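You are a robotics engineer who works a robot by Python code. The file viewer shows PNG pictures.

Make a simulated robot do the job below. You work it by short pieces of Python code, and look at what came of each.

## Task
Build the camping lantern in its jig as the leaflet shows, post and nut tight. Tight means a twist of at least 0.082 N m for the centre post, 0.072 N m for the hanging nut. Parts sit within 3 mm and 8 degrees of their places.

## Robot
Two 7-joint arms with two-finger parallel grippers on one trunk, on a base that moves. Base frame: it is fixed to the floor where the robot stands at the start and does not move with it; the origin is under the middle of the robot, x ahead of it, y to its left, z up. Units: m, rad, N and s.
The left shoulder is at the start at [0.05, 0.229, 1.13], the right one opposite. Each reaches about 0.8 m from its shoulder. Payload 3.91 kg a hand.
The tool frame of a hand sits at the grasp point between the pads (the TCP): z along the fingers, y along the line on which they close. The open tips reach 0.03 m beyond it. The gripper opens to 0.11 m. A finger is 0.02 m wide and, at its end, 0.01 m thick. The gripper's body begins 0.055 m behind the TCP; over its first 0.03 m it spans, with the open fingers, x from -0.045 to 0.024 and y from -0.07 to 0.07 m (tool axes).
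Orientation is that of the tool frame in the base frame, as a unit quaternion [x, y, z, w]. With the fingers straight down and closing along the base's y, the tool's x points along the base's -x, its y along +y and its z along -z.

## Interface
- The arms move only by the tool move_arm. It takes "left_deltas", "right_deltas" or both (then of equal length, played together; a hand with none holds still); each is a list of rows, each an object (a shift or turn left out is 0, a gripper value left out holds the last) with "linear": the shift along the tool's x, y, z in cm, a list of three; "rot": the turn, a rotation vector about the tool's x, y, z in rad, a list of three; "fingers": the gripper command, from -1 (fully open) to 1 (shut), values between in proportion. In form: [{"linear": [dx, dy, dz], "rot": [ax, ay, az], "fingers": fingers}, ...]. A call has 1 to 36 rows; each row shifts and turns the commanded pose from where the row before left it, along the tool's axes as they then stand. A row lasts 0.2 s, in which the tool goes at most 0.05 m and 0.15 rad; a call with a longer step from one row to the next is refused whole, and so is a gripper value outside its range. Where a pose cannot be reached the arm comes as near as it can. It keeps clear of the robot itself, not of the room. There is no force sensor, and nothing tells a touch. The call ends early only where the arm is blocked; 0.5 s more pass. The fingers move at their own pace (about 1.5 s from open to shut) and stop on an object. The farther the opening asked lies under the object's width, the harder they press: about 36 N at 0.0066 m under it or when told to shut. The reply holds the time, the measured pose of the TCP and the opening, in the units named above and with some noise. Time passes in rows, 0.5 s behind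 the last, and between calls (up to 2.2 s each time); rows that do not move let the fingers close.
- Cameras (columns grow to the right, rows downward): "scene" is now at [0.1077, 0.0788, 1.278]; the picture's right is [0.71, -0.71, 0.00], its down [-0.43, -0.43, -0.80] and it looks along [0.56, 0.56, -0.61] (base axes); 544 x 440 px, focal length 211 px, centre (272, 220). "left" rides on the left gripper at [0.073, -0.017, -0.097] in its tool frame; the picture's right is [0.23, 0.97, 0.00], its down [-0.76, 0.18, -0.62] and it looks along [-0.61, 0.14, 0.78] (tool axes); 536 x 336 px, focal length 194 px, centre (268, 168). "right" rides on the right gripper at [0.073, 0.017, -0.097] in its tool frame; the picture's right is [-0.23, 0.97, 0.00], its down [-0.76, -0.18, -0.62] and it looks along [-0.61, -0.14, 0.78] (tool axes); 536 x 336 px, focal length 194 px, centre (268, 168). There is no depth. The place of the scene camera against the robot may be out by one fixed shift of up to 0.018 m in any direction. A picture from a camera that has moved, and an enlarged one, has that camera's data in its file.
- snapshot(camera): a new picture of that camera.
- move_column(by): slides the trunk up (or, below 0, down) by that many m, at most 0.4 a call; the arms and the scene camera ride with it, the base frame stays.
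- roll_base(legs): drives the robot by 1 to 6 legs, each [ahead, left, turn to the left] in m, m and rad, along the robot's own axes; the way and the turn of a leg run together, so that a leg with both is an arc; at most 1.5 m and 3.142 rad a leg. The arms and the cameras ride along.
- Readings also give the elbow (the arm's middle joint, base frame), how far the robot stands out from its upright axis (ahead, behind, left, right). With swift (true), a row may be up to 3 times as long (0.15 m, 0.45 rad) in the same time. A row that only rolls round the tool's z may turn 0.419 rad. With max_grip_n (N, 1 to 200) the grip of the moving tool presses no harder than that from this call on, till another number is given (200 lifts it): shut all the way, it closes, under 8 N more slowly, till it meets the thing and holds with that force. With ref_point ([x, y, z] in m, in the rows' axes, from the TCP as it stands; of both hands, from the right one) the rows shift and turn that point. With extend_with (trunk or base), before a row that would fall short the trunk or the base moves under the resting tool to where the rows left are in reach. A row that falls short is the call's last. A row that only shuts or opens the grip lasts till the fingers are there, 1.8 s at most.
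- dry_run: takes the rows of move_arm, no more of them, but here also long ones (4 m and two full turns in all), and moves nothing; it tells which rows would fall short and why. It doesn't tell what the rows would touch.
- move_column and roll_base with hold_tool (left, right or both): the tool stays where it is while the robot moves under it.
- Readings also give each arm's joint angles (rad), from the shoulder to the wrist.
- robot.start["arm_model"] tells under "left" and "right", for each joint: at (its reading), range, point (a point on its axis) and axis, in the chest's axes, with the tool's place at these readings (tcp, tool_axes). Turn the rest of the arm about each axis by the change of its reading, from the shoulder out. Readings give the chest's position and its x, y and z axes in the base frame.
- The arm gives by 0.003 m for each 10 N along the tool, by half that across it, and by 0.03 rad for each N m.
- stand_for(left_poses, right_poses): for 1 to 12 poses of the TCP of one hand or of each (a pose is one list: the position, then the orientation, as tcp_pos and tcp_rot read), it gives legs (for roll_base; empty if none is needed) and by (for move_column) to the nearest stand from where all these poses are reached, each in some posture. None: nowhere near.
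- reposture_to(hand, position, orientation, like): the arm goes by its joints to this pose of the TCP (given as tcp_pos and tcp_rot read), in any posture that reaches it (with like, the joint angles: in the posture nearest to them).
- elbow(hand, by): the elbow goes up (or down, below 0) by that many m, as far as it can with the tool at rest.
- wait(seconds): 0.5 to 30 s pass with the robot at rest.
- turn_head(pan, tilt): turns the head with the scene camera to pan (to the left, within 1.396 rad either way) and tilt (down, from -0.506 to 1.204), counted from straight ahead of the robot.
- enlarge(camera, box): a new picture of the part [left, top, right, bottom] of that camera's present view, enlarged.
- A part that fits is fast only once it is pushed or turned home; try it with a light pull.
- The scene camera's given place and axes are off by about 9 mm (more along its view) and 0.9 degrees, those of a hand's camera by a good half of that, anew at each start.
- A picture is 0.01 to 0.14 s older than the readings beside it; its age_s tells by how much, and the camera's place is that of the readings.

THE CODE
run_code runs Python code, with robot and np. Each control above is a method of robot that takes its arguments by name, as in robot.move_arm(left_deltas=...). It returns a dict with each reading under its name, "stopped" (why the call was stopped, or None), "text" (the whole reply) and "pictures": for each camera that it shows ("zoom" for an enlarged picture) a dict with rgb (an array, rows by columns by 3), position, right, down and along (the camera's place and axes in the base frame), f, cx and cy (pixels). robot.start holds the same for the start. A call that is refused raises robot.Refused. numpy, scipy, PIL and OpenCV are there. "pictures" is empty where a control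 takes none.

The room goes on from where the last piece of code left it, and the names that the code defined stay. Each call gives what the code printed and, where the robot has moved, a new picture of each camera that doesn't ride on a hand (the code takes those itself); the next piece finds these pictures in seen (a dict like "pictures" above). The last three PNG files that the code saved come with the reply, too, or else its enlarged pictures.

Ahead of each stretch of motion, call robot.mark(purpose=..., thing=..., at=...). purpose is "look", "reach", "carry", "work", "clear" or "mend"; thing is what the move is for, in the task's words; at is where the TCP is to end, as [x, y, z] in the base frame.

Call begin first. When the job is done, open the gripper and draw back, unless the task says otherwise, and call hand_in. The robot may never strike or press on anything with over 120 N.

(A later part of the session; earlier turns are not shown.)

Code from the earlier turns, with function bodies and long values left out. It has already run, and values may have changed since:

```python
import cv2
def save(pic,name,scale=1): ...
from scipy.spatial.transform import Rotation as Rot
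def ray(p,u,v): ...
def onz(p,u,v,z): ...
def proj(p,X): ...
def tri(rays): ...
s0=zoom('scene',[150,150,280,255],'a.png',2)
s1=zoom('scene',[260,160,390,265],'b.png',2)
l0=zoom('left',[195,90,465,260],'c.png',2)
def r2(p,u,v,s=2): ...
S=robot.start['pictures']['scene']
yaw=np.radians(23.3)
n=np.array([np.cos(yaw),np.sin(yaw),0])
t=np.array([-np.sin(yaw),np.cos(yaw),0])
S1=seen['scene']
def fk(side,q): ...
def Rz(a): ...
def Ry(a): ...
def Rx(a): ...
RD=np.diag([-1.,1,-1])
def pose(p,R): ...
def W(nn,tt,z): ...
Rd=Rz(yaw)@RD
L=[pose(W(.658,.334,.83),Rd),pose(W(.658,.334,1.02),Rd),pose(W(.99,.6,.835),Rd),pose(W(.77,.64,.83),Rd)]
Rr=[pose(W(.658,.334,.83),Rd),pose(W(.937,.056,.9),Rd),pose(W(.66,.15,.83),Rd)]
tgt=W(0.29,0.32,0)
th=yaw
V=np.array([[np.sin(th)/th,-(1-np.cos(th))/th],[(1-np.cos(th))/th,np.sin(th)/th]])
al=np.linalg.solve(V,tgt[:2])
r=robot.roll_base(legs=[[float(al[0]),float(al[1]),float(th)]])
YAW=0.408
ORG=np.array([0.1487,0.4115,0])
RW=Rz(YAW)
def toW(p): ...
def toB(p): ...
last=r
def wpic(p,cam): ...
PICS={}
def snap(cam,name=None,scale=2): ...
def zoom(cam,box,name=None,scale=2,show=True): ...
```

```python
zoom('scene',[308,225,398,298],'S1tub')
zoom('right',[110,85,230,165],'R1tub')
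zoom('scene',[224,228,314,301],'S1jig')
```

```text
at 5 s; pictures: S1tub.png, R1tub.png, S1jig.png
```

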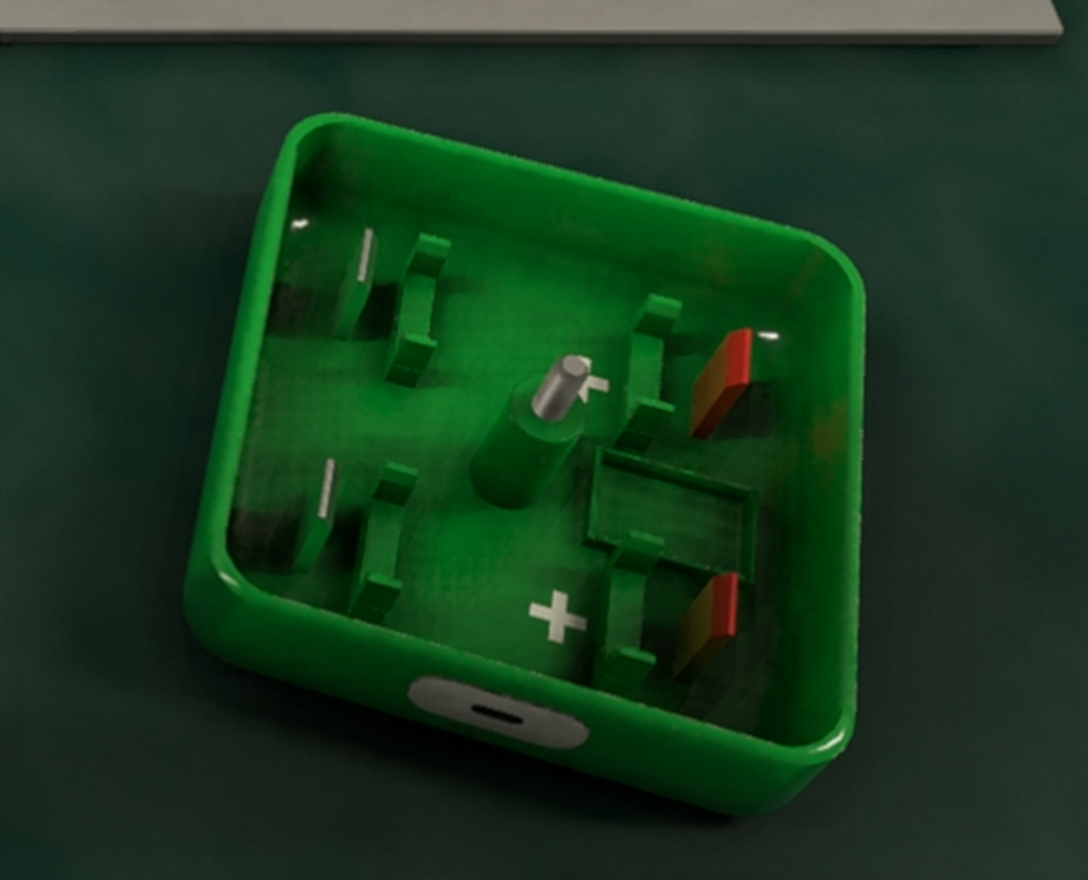

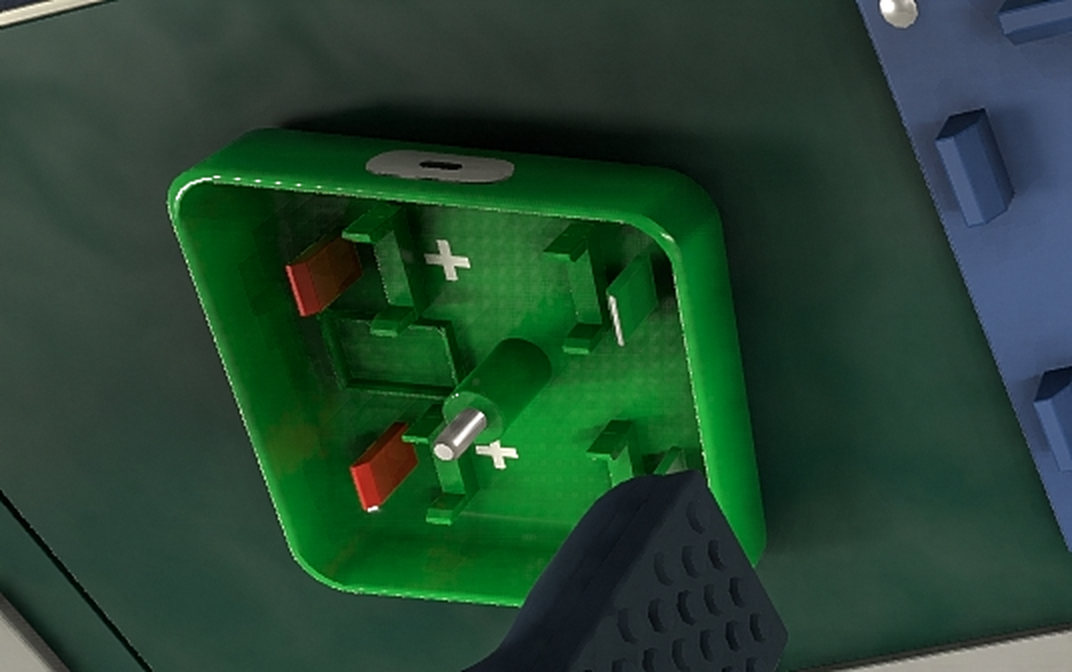

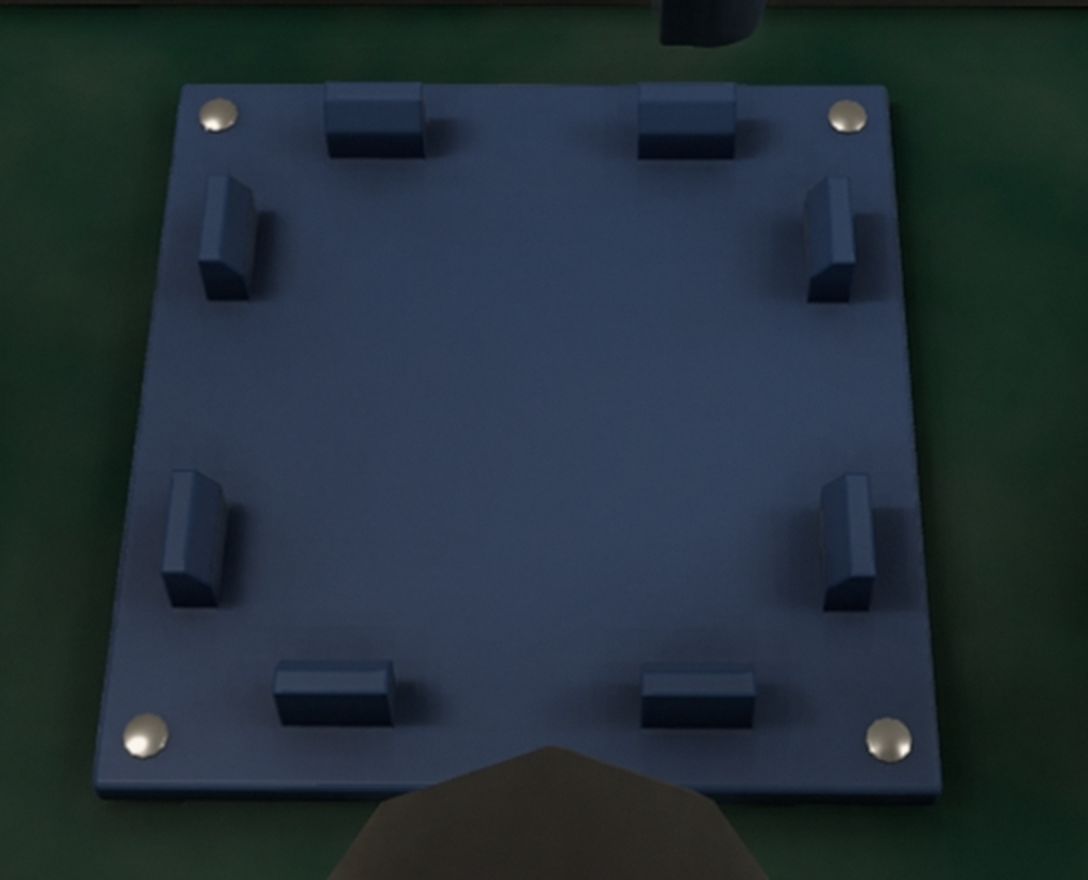

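```python
zoom('right',[180,55,335,155],'R1jig')
zoom('right',[305,40,440,125],'R1cap')
zoom('left',[0,10,200,170],'L1a')
```

```text
at 5 s; pictures: R1jig.png, R1cap.png, L1a.png
```

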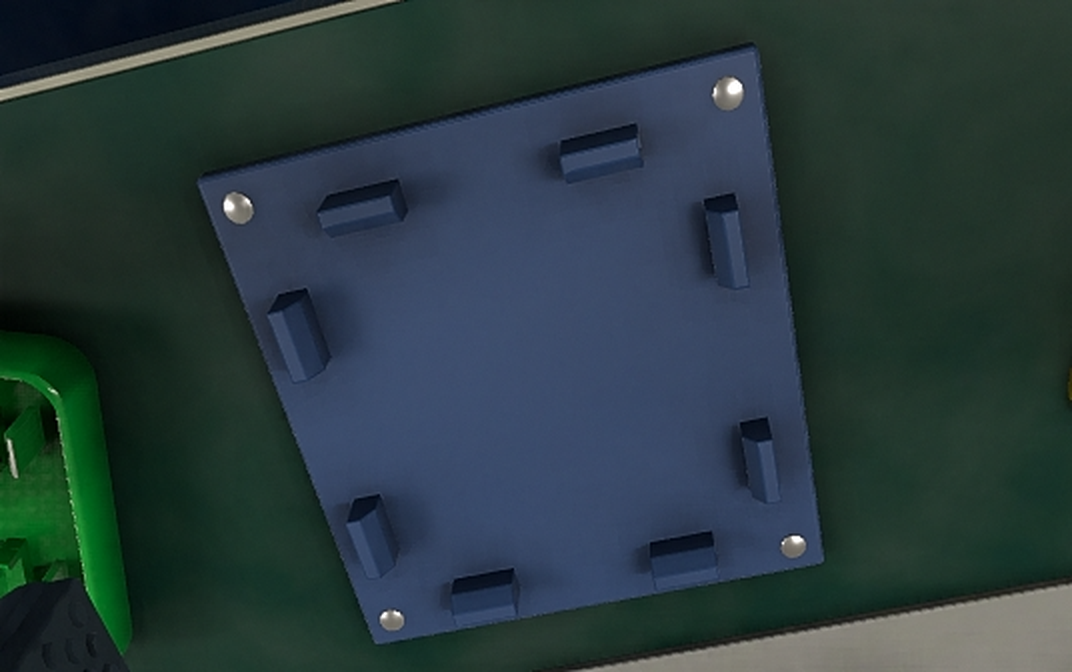

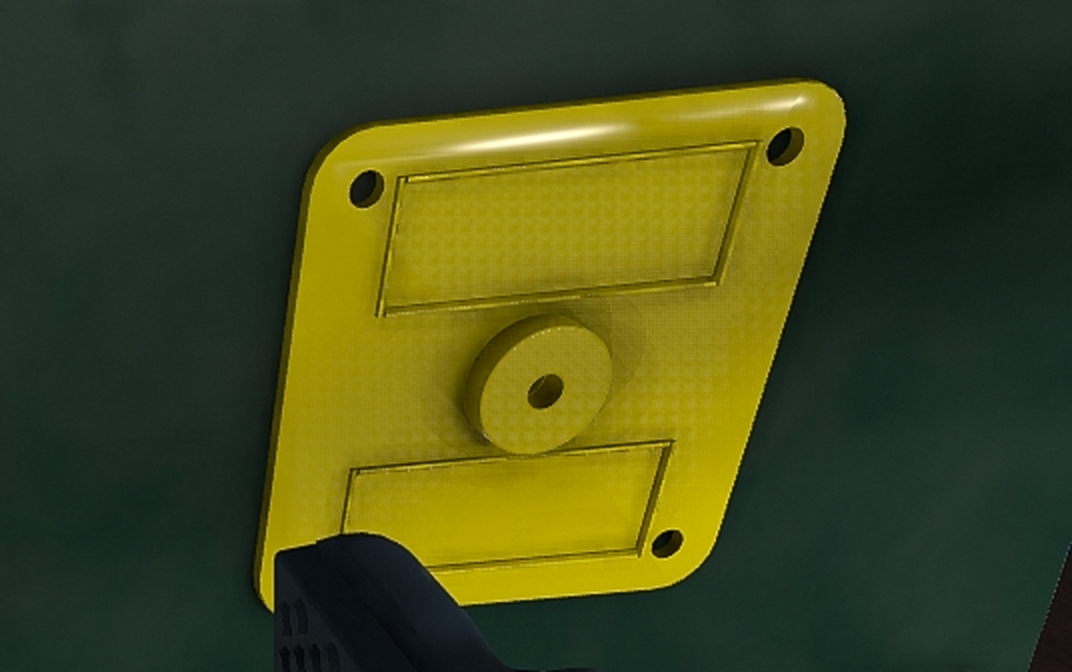

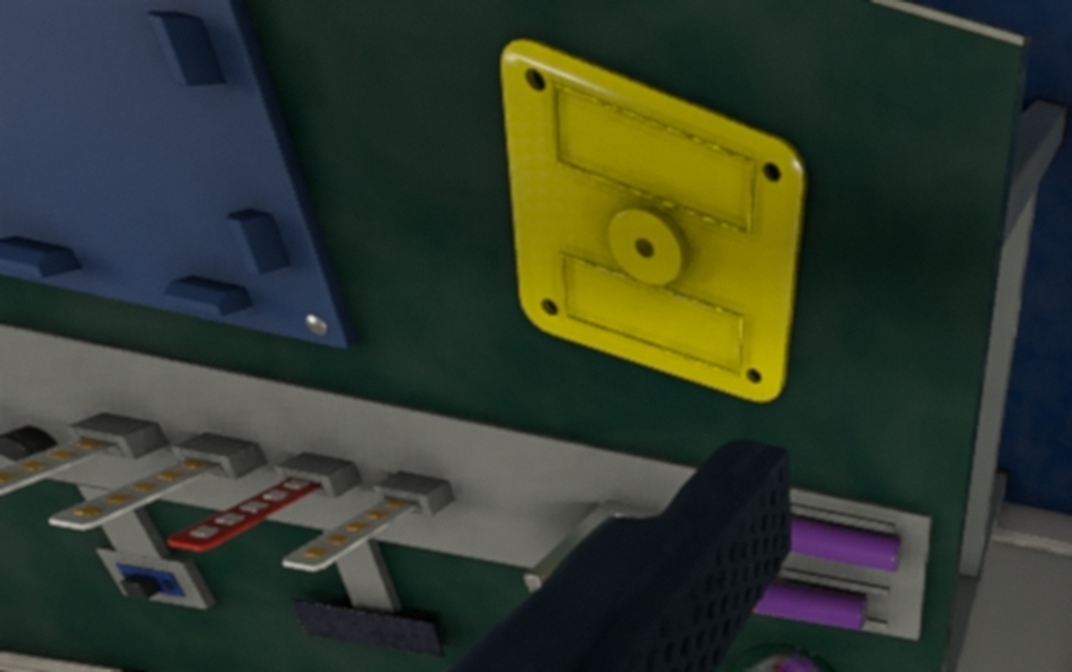

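```python
zoom('right',[110,130,230,225],'Rf1')
zoom('right',[310,100,440,195],'Rf2')
zoom('scene',[140,180,230,253],'S1f')
```

```text
at 5 s; pictures: Rf1.png, Rf2.png, S1f.png
```

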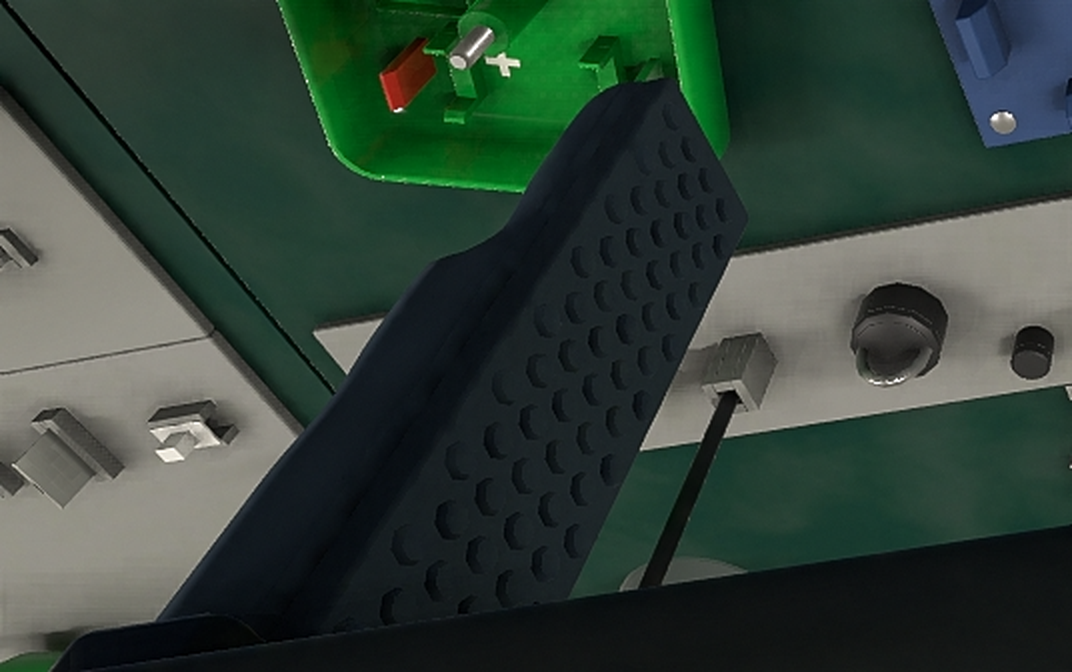

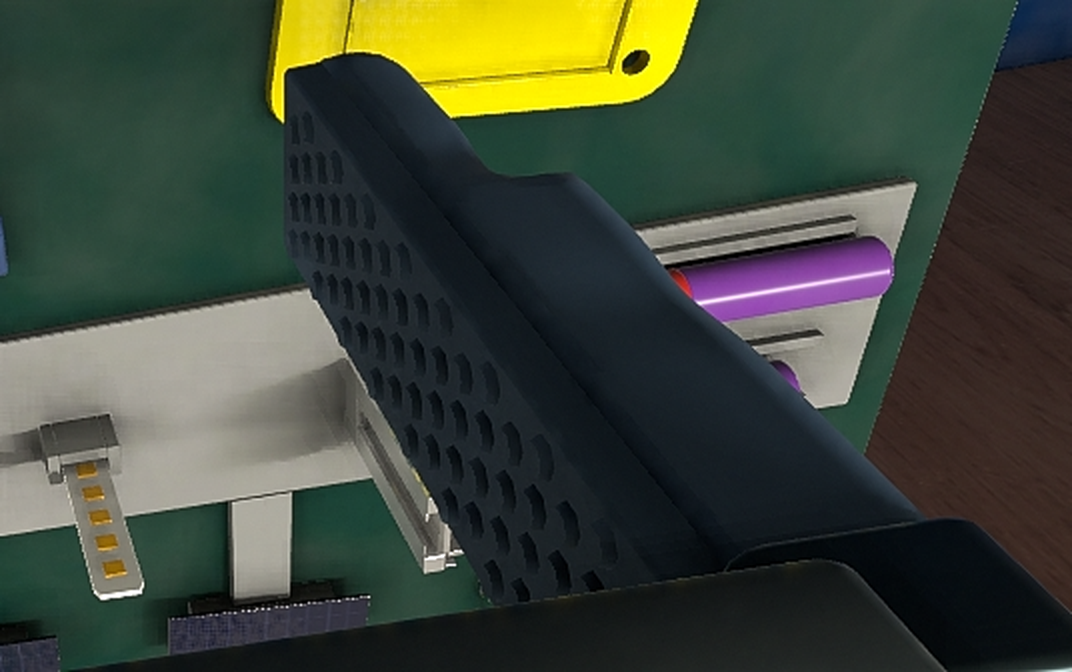

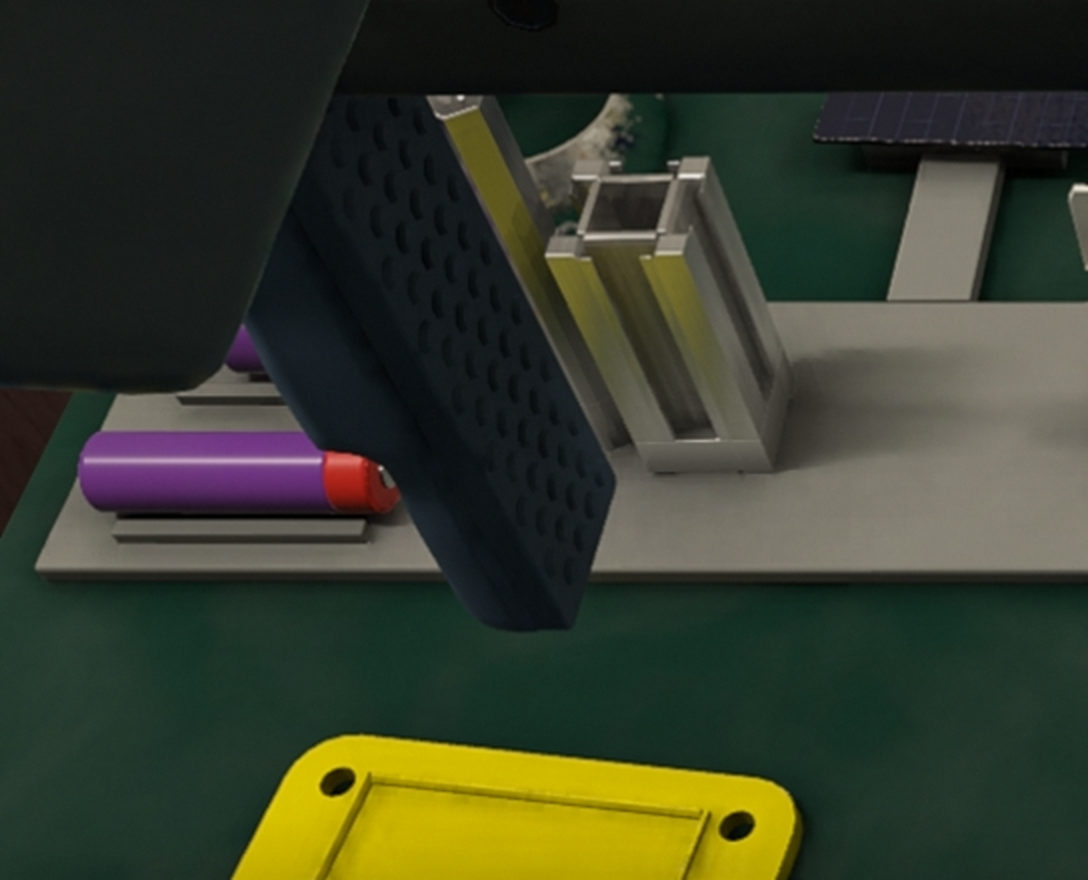

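```python
def tcpW(r,s):
    return toW(r[s+'_tcp_pos']), RW.T@Rot.from_quat(r[s+'_tcp_rot']).as_matrix()
def camR(p): return np.stack([p['right'],p['down'],p['along']],1)
for s,nm in [('left','L1'),('right','R1')]:
    P,R=tcpW(last,s); p=PICS[nm]
    print(s,P,R.T@(p['position']-P)); print(R.T@camR(p))
    Pf,Rf,_=fk(s,last[s+'_joint angles']); C=np.array(last['chest axes']).T
    print('fk',toW(C@Pf+last['chest position']), Rot.from_matrix(R.T@RW.T@C@Rf).as_rotvec())
print(PICS['S1']['position'],camR(PICS['S1']))
def bright(a,g=0.5): return (255*(a/255.)**g).astype(np.uint8)
def grid(img,step=50,col=(255,255,0)):
    img=img.copy()
    for x in range(0,img.shape[1],step):
        for y in range(0,img.shape[0],step):
            cv2.drawMarker(img,(x,y),col,cv2.MARKER_CROSS,5,1)
    return img
def up(p,s=2): return cv2.resize(p['rgb'],None,fx=s,fy=s,interpolation=cv2.INTER_CUBIC)
zoom('right',[140,135,229,191],'Rf1',show=False); zoom('right',[310,100,399,156],'Rf2',show=False)
save(bright(up(PICS['Rf1'])),'a.png');save(bright(up(PICS['Rf2'])),'b.png')
```

```text
left [0.3163 0.4151 1.0846] [ 0.0733 -0.0182 -0.0949]
[[ 0.2268 -0.7623 -0.6062]
 [ 0.9739  0.1772  0.1416]
 [-0.0005 -0.6225  0.7827]]
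fk [0.3169 0.4146 1.0839] [ 0.0006  0.0005 -0.0008]
right [0.2835 0.0482 1.0732] [ 0.0736  0.0188 -0.0985]
[[-0.2256 -0.7615 -0.6077]
 [ 0.9743 -0.1766 -0.1403]
 [-0.0005 -0.6237  0.7816]]
fk [0.2845 0.048  1.0737] [ 0.     -0.0004 -0.0013]
[0.1231 0.0001 1.2522] [[ 0.0018 -0.7835  0.6213]
 [-1.     -0.0012  0.0014]
 [-0.0003 -0.6214 -0.7835]]
at 5 s; pictures: a.png, b.png
```

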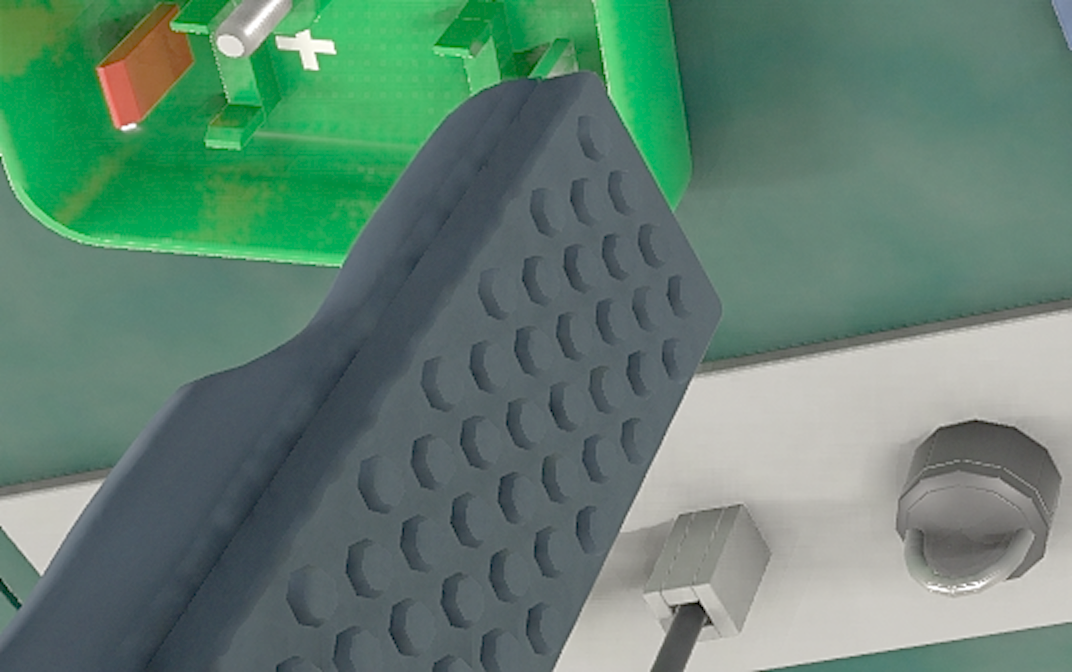

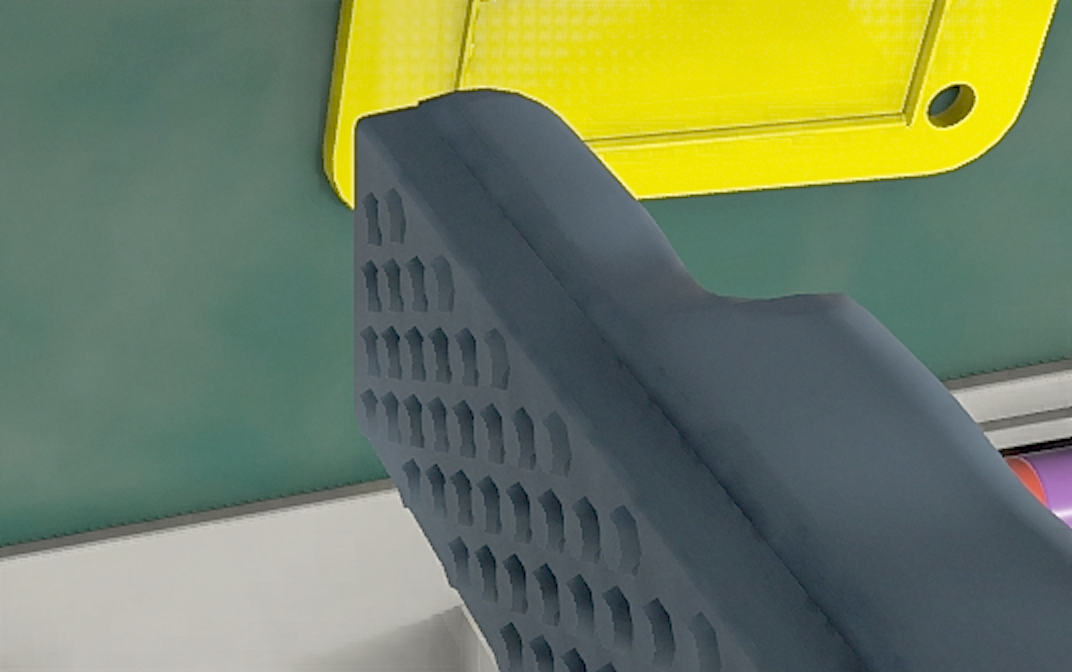

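```python
zoom('left',[140,105,229,161],'Lf1',show=False); zoom('left',[305,135,394,191],'Lf2',show=False)
save(np.vstack([bright(up(PICS['Lf1'])),bright(up(PICS['Lf2']))]),'a.png')
zoom('scene',[140,228,230,301],'S1cap')
zoom('left',[100,15,245,106],'L1cap')
```

```text
at 5 s; pictures: a.png, S1cap.png, L1cap.png
```

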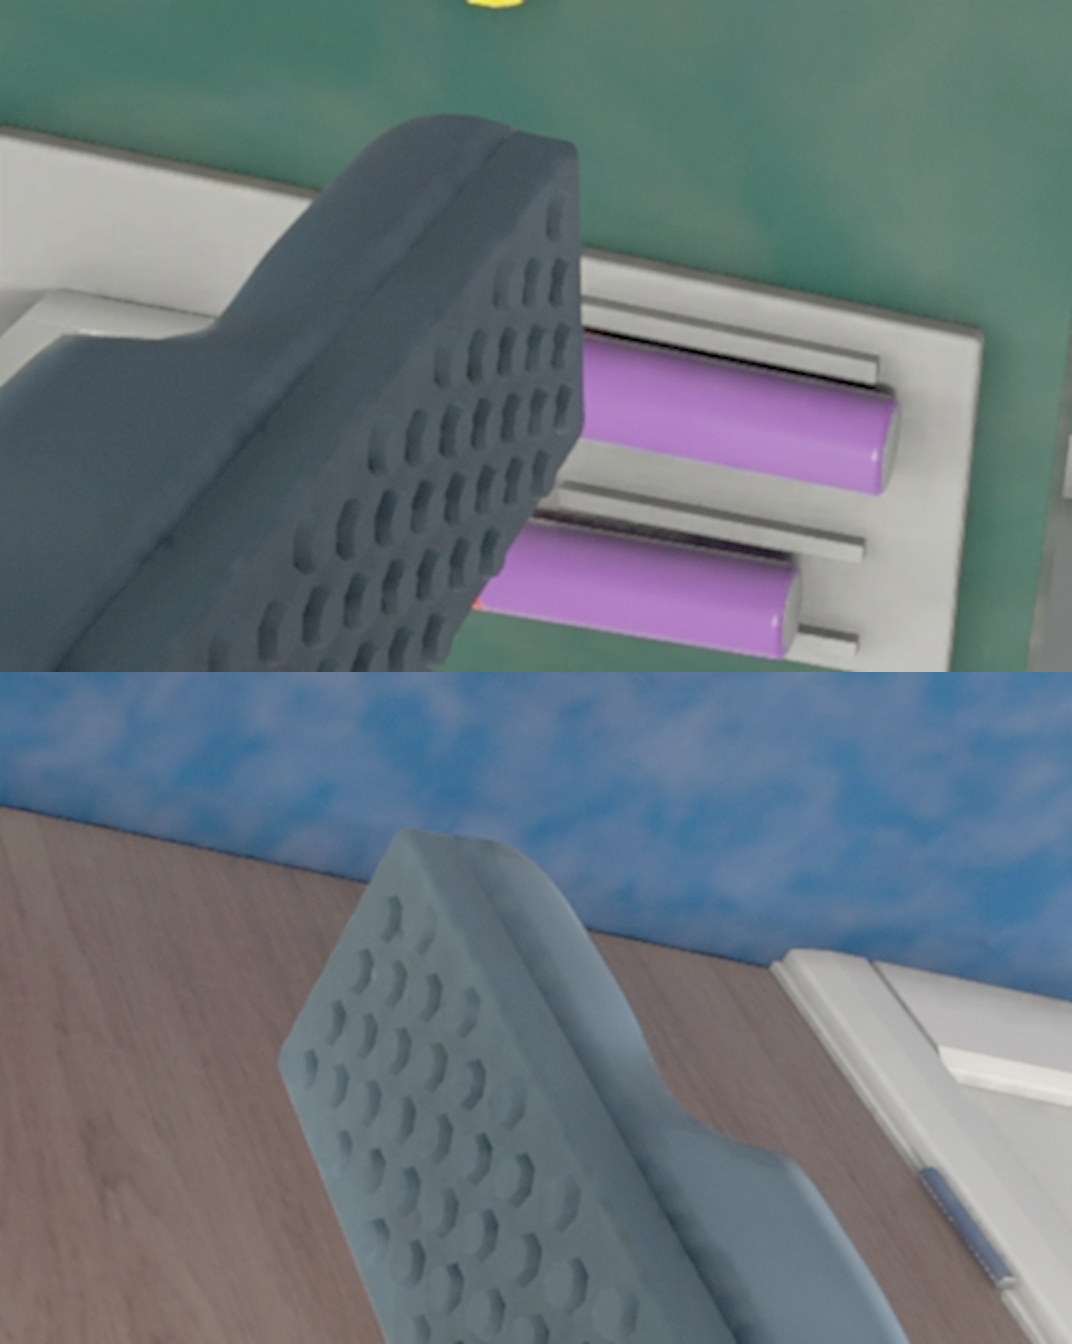

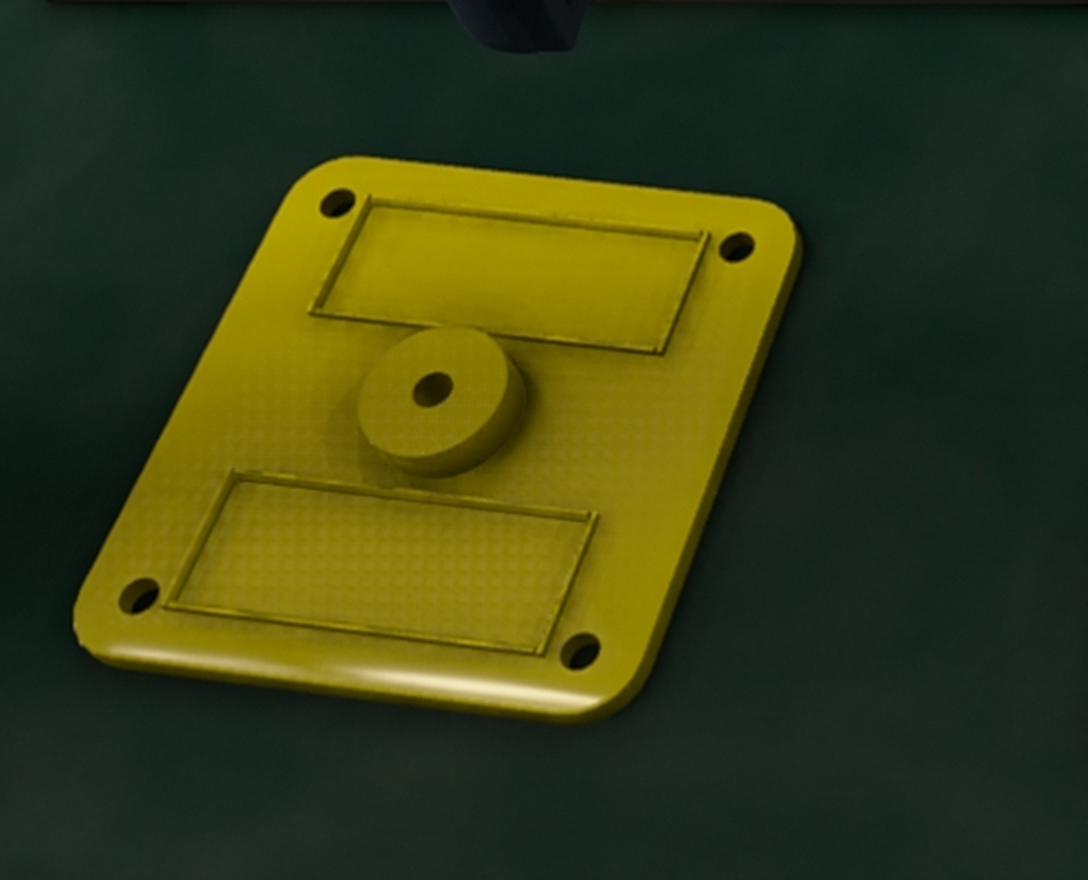

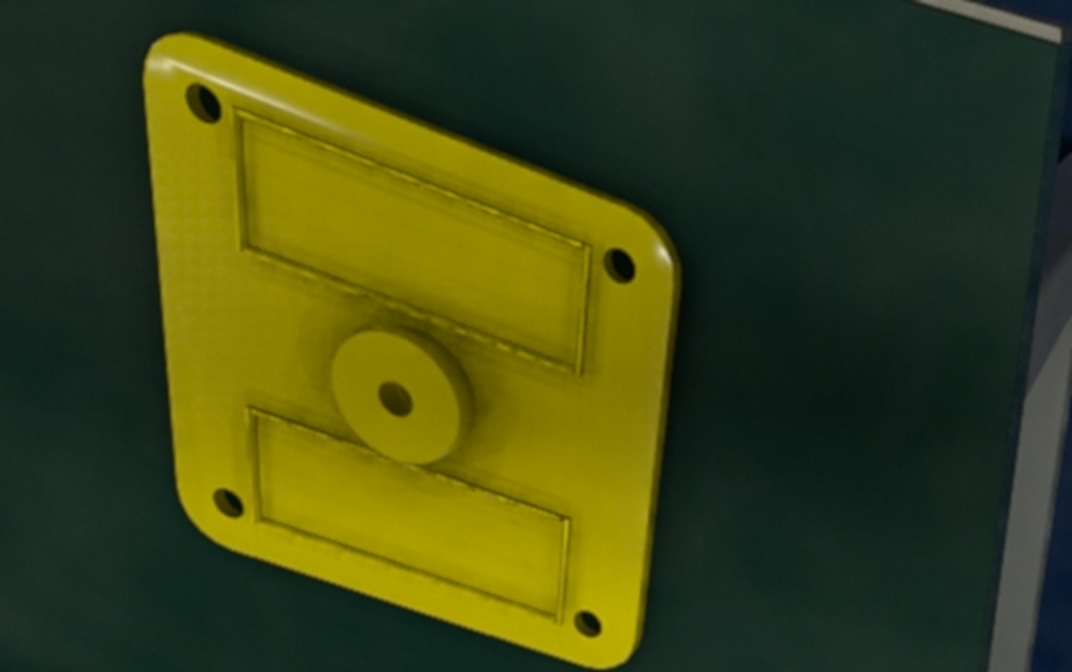

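```python
from scipy.optimize import least_squares
def ex(v): return Rot.from_rotvec(v).as_matrix()
def nomR(sg):
    al=np.array([-0.6068,sg*0.1417,0.7821]);al/=np.linalg.norm(al)
    ri=np.array([sg*0.1417,0.6068,0]);ri/=np.linalg.norm(ri)
    return np.stack([ri,np.cross(al,ri),al],1)
NOM={'left':(np.array([0.0733,-0.0171,-0.097]),nomR(1)),'right':(np.array([0.0733,0.0171,-0.097]),nomR(-1))}
# older pictures
_l=last; last=robot.start
for nm,p,c in [('s0',s0,'scene'),('s1',s1,'scene'),('l0',l0,'left')]: PICS[nm]=wpic(p,c)
last=_l
def stkey(p): return (p['cam'],round(p['read']['time'],2))
def st0(p):
    if p['cam']=='scene': return np.array(p['position']),camR(p)
    pm,Rm=NOM[p['cam']]; R=camR(p)@Rm.T; R=Rot.from_matrix(R).as_matrix()
    P=0.5*(p['position']-R@pm)+0.5*tcpW(p['read'],p['cam'])[0]
    return P,R
CAL={'left':np.zeros(6),'right':np.zeros(6),'scene':np.zeros(6)}
STA={}; LM={}; OBS=[]; FOBS=[]; FING=np.array([0.01]); GROUPS=[]
def mount(c,cal=None):
    cal=CAL[c] if cal is None else cal
    if c=='scene': return cal[:3],ex(cal[3:])
    return NOM[c][0]+cal[:3],NOM[c][1]@ex(cal[3:])
def toolpose(p,sta=None):
    P,R=st0(p); d=STA.get(stkey(p),np.zeros(6)) if sta is None else sta
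    return P+d[:3],ex(d[3:])@R
def campose(p,cal=None,sta=None):
    P,R=toolpose(p,sta); pm,Rm=mount(p['cam'],cal)
    return P+R@pm,R@Rm
def C(p):
    if isinstance(p,str): p=PICS[p]
    q=dict(p); P,R=campose(p); q['position']=P;q['right'],q['down'],q['along']=R.T; return q
def T(p):
    if isinstance(p,str): p=PICS[p]
    q=dict(p); P,R=mount(p['cam']); q['position']=P;q['right'],q['down'],q['along']=R.T; return q
def ob(pic,sig=1.5,**kw):
    global OBS
    OBS=[o for o in OBS if not(o[0]==pic and o[1] in kw)]
    for k,(u,v) in kw.items(): OBS.append((pic,k,u/2,v/2,sig/2))
ob('S1jig',jnl=(146,736),jnr=(889,740),jfl=(218.5,115.5),jfr=(847.5,117))
ob('R1jig',jnr=(238,208),jnl=(727.5,93),jfr=(391.5,620),jfl=(793,546))
ob('L1a',jfl=(316,324))
ob('s0',2,jnl=(610,664),jnr=(896,743),jfl=(764,496),jfr=(1023,558),cc=(415,496),cnl=(284,536),cnr=(422,589),cfl=(419,446),cfr=(553,493))
ob('l0',2,jnr=(351,182),jnl=(600,144),jfr=(377,359),cc=(867,213),cnr=(807,136),cnl=(974,129),cfr=(755,269),cfl=(903,263))
ob('S1cap',cc=(433,389),cnl=(139,596),cnr=(580,651),cfl=(338,203),cfr=(737,247))
ob('R1cap',cc=(545,391),cnr=(366.5,189),cnl=(785,146),cfl=(667.5,543))
ob('L1cap',cc=(395,398),cnr=(203.5,103),cnl=(619.5,265),cfr=(228,502),cfl=(588,623))
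ob('S1tub',stud=(574,366),plusn=(558,616)); ob('R1tub',stud=(444,451),plusn=(448,260)); ob('s1',2,stud=(333,567)); ob('l0',3,plusn=(143,260))
ob('S1',1.5,trl=(31,429),trr=(1052,430)); ob('S1tub',2,trr=(1064,33)); ob('S1f',2,trl=(36,570)); ob('Rf2',2); ob('Lf1',3,trl=(984,335)); ob('s0',2,trl=(355,363)); ob('s1',2,trr=(731,576)); ob('l0',2,trl=(1020,315),trr=(9,439))
FOBS=[('Rf1',(1,-1),596,72),('Rf1',(-1,-1),724,312),('Rf2',(1,1),357,120),('Rf2',(-1,1),356,428),
      ('Lf1',(1,-1),577,143),('Lf1',(-1,-1),585,432),('Lf2',(1,1),402,828-672),('Lf2',(-1,1),278,1057-672)]
GROUPS=[['jnl','jnr','jfl','jfr'],['cnl','cnr','cfl','cfr'],['trl','trr']]
EXTRA=[]
def BA(verbose=True):
    global FING
    names=sorted({o[1] for o in OBS}); sts=sorted({stkey(PICS[o[0]]) for o in OBS})
    for nme in names:
        if nme not in LM:
            rs=[ray(C(o[0]),o[2],o[3]) for o in OBS if o[1]==nme]
            LM[nme]=tri(rs)[0] if len({stkey(PICS[o[0]]) for o in OBS if o[1]==nme})>1 else rs[0][0]+rs[0][1]*(0.81-rs[0][0][2])/rs[0][1][2]
    cams=['left','right','scene']
    x0=np.concatenate([CAL[c] for c in cams]+[FING]+[STA.get(s,np.zeros(6)) for s in sts]+[LM[k] for k in names])
    base={}
    for o in OBS: base.setdefault(stkey(PICS[o[0]]),st0(PICS[o[0]]))
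    si=np.array([sts.index(stkey(PICS[o[0]])) for o in OBS]); li=np.array([names.index(o[1]) for o in OBS])
    uv=np.array([[(o[2]-PICS[o[0]]['cx'])/PICS[o[0]]['f'],(o[3]-PICS[o[0]]['cy'])/PICS[o[0]]['f']] for o in OBS]); wt=np.array([PICS[o[0]]['f']/o[4] for o in OBS])
    P0=np.array([base[s][0] for s in sts]);R0=np.array([base[s][1] for s in sts]); ci=np.array([cams.index(s[0]) for s in sts])
    def res(x,full=False):
        cal=x[:18].reshape(3,6); fw=x[18]; st=x[19:19+6*len(sts)].reshape(-1,6); L=x[19+6*len(sts):].reshape(-1,3)
        M=[mount(c,cal[i]) for i,c in enumerate(cams)]
        pm=np.array([m[0] for m in M])[ci];Rm=np.array([m[1] for m in M])[ci]
        R=Rot.from_rotvec(st[:,3:]).as_matrix()@R0; P=P0+st[:,:3]+np.einsum('nij,nj->ni',R,pm); R=R@Rm
        X=np.einsum('nji,nj->ni',R[si],L[li]-P[si]); e=(X[:,:2]/X[:,2:]-uv)*wt[:,None]
        f=[]
        for pn,(sx,sy),u,v in FOBS:
            p=PICS[pn];m=M[cams.index(p['cam'])];X=m[1].T@(np.array([sx*fw,sy*p['read'][p['cam']+'_width']/2,0.03])-m[0])
            f+= [(p['cx']+p['f']*X[0]/X[2]-u/2)/1.5,(p['cy']+p['f']*X[1]/X[2]-v/2)/1.5]
        pr=[cal[:2,:3].ravel()/0.004,cal[:2,3:].ravel()/0.007,cal[2,:3]/0.012,cal[2,3:]/0.012,[(fw-0.01)/0.001],st[:,:3].ravel()/0.0008,st[:,3:].ravel()/0.0012]
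        g=[]
        for G in GROUPS:
            ii=[names.index(k) for k in G if k in names]; g+=list((L[ii,2]-L[ii,2].mean())/0.0001)
        D=dict(zip(names,L))
        for fn in EXTRA: g+=list(fn(D))
        if full: return e,np.array(f),cal,fw,st,L
        return np.concatenate([e.ravel(),f,g]+pr)
    s=least_squares(res,x0,x_scale=0.001,loss='soft_l1',f_scale=2.5)
    e,f,cal,fw,st,L=res(s.x,True)
    for i,c in enumerate(cams): CAL[c]=cal[i].copy()
    FING=np.array([fw])
    for i,k in enumerate(sts): STA[k]=st[i].copy()
    for i,k in enumerate(names): LM[k]=L[i].copy()
    if verbose:
        print('rms',np.sqrt((e**2).mean()),'fing',f.round(1),fw)
        for c in cams: print(c,CAL[c])
        for k in sts: print(k,STA[k])
        for o,ee in zip(OBS,e):
            if np.abs(ee).max()>2.2: print('big',o[:2],ee)
BA()
for k,v in LM.items(): print(k,v)
```

```text
rms 0.2833423419608255 fing [-0.6  0.2  0.6  0.7 -0.1  0.9  0.2 -2.3  0.4 -0.4  0.1 -0.2 -0.1 -0.5 -0.6  1.3] 0.00962301623603389
left [ 0.0013  0.0026  0.0023  0.0053 -0.0014  0.0021]
right [-0.0043  0.0032 -0.0004  0.0069 -0.0027 -0.0107]
scene [ 0.0028 -0.003   0.0023 -0.0047 -0.0077  0.007 ]
('left', 0.0) [-0.0003  0.0008  0.      0.0002  0.0003  0.0006]
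('left', 5.5) [-0.0001 -0.0005  0.0004 -0.0004 -0.0001 -0.0001]
('right', 5.5) [ 0.     -0.0002 -0.0003  0.0002  0.0002 -0.0005]
('scene', 0.0) [-0.0001 -0.0008 -0.0003 -0.0006  0.0006 -0.0007]
('scene', 5.5) [ 0.0005  0.0006  0.0002  0.0006 -0.0007  0.0005]
cc [0.3554 0.2256 0.8141]
cfl [0.4033 0.2627 0.8041]
cfr [0.3924 0.1775 0.8041]
cnl [0.3184 0.2737 0.8041]
cnr [0.3075 0.1886 0.8041]
jfl [0.4215 0.0791 0.8078]
jfr [ 0.4203 -0.0524  0.8078]
jnl [0.2901 0.0802 0.8078]
jnr [ 0.2891 -0.0513  0.8078]
plusn [ 0.3201 -0.1797  0.8039]
stud [ 0.3483 -0.1765  0.8473]
trl [0.4586 0.3471 0.8033]
trr [ 0.453  -0.3207  0.8033]
at 5 s; pictures: none, as the robot has not moved
```

```python
def tr(*a):
    rs=[ray(C(a[i]),a[i+1][0]/2,a[i+1][1]/2) for i in range(0,len(a),2)]
    X,e=tri(rs); return X,round(max(e)*1000,2)
def oz(pn,uv,z): return onz(C(pn),uv[0]/2,uv[1]/2,z)
def ortho(pn,c,z,half=0.06,N=800,g=0.7,step=0.01,yaw=0.0):
    p=C(pn) if isinstance(pn,str) else pn
    s=2*half/N; ii=(np.arange(N)+0.5-N/2)*s
    Yl,Xl=np.meshgrid(-ii,-ii); ca,sa=np.cos(yaw),np.sin(yaw)
    X=np.stack([c[0]+ca*Xl-sa*Yl,c[1]+sa*Xl+ca*Yl,np.full_like(Xl,z)],-1)
    uv=proj(p,X).astype(np.float32)-0.5
    im=bright(cv2.remap(p['rgb'],uv[...,0],uv[...,1],cv2.INTER_CUBIC),g)
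    if step:
        k=int(half/step+1e-6)
        for i in range(-k,k+1):
            for j in range(-k,k+1):
                cv2.drawMarker(im,(int(round(N/2-0.5-j*step/s)),int(round(N/2-0.5-i*step/s))),(255,0,255) if i==j==0 else (0,255,255),cv2.MARKER_CROSS,13 if i==j==0 else 5,1)
            cv2.putText(im,'%g'%round(i*step*1000,1),(2,int(N/2-i*step/s)+4),0,0.4,(255,255,255),1)
            cv2.putText(im,'%g'%round(i*step*1000,1),(int(N/2-i*step/s)-8,12),0,0.4,(255,255,255),1)
    return im
F=dict(
 redf_top_a=((750,329),(350,467)), redf_top_b=((747,387),(0,0)),
)
print('red near top near', tr('S1tub',(724,634),'R1tub',(292,265)))
print('red near top far', tr('S1tub',(729,574),'R1tub',(307,315)))
print('red far top near', tr('S1tub',(736,387),'R1tub',(356,467)))
print('red far top far', tr('S1tub',(741,329),'R1tub',(374,506)))
print('spring near top near', tr('S1tub',(322,517),'R1tub',(612,297)))
print('spring near top far', tr('S1tub',(331,460),'R1tub',(622,344)))
print('boss top', tr('S1tub',(547,411),'R1tub',(472,417)))
print('usb', tr('S1tub',(497,714),'R1tub',(441,165)))
print('pocket', tr('S1tub',(598,448),'R1tub',(460,395)),tr('S1tub',(757,489),'R1tub',(343,385)))
c=LM['stud']
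save(np.hstack([ortho('S1tub',c,0.834,0.07,700),ortho('R1tub',c,0.834,0.07,700)]),'a.png')
```

```text
red near top near (array([ 0.3067, -0.1985,  0.8274]), 0.07)
red near top far (array([ 0.318 , -0.2026,  0.8271]), 0.19)
red far top near (array([ 0.3549, -0.214 ,  0.8281]), 0.66)
red far top far (array([ 0.368 , -0.2195,  0.8249]), 0.21)
spring near top near (array([ 0.3296, -0.1331,  0.826 ]), 0.1)
spring near top far (array([ 0.3408, -0.1368,  0.8258]), 0.01)
boss top (array([ 0.3472, -0.1757,  0.833 ]), 0.31)
usb (array([ 0.2958, -0.159 ,  0.8185]), 0.06)
pocket (array([ 0.3511, -0.193 ,  0.8092]), 0.35) (array([ 0.3433, -0.2216,  0.8071]), 0.56)
at 5 s; pictures: a.png
```

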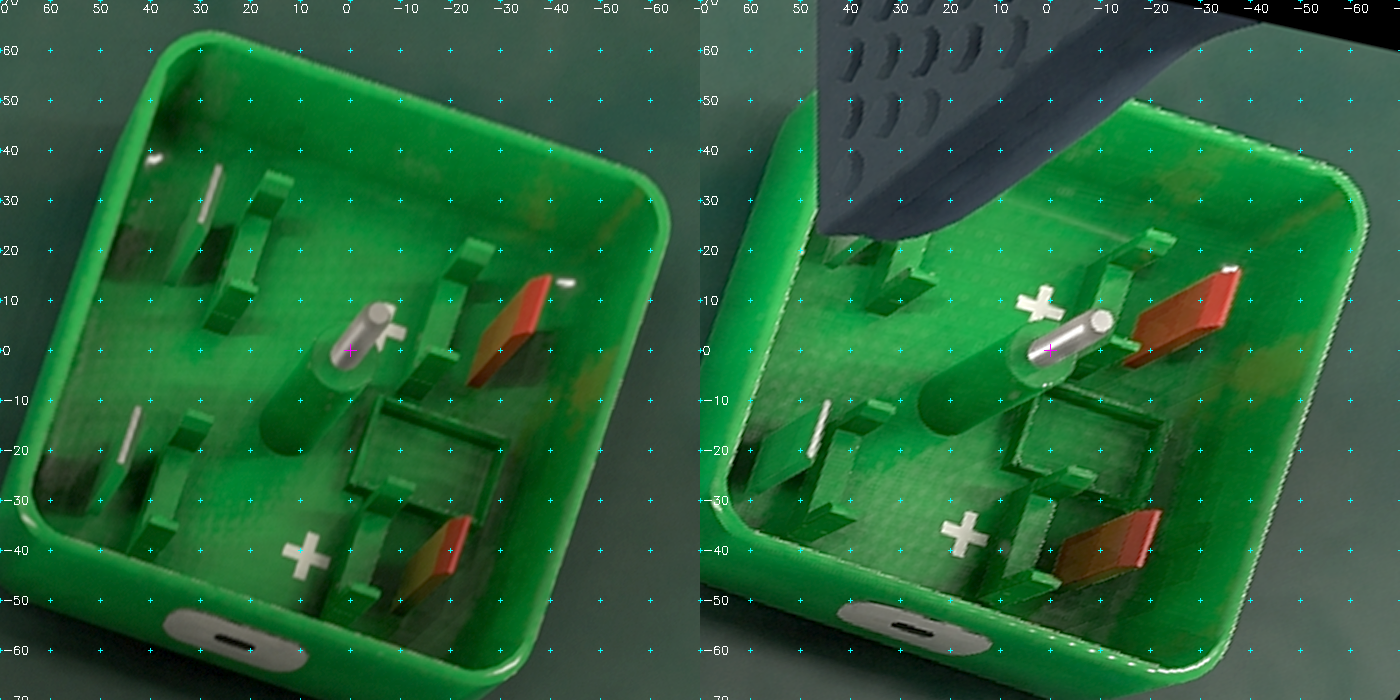

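```python
c=LM['stud']
save(np.hstack([ortho('S1tub',c,0.835,0.06,720,yaw=np.radians(-18.5)),ortho('R1tub',c,0.835,0.06,720,yaw=np.radians(-18.5))]),'a.png')
JC=np.mean([LM[k] for k in ['jnl','jnr','jfl','jfr']],0); 
d=(LM['jfl']-LM['jnl'])+(LM['jfr']-LM['jnr'])+Rz(-np.pi/2)@((LM['jfl']-LM['jfr'])+(LM['jnl']-LM['jnr'])); JY=np.arctan2(d[1],d[0]); print(JC,np.degrees(JY))
save(np.hstack([ortho('S1jig',JC,0.8065,0.08,720,yaw=JY,g=0.5),ortho('R1jig',JC,0.8065,0.08,720,yaw=JY,g=0.5)]),'b.png')
print(tr('S1jig',(327,157),'R1jig',(713,532)),tr('S1jig',(736,158),'R1jig',(452,579)),tr('S1jig',(326,83),'R1jig',(718,580)))
```

```text
[0.3553 0.0139 0.8078] -0.4743296827988563
(array([0.4114, 0.0556, 0.8076]), 0.26) (array([ 0.41  , -0.0287,  0.8082]), 0.06) (array([0.4194, 0.0549, 0.8232]), 0.34)
at 5 s; pictures: a.png, b.png
```

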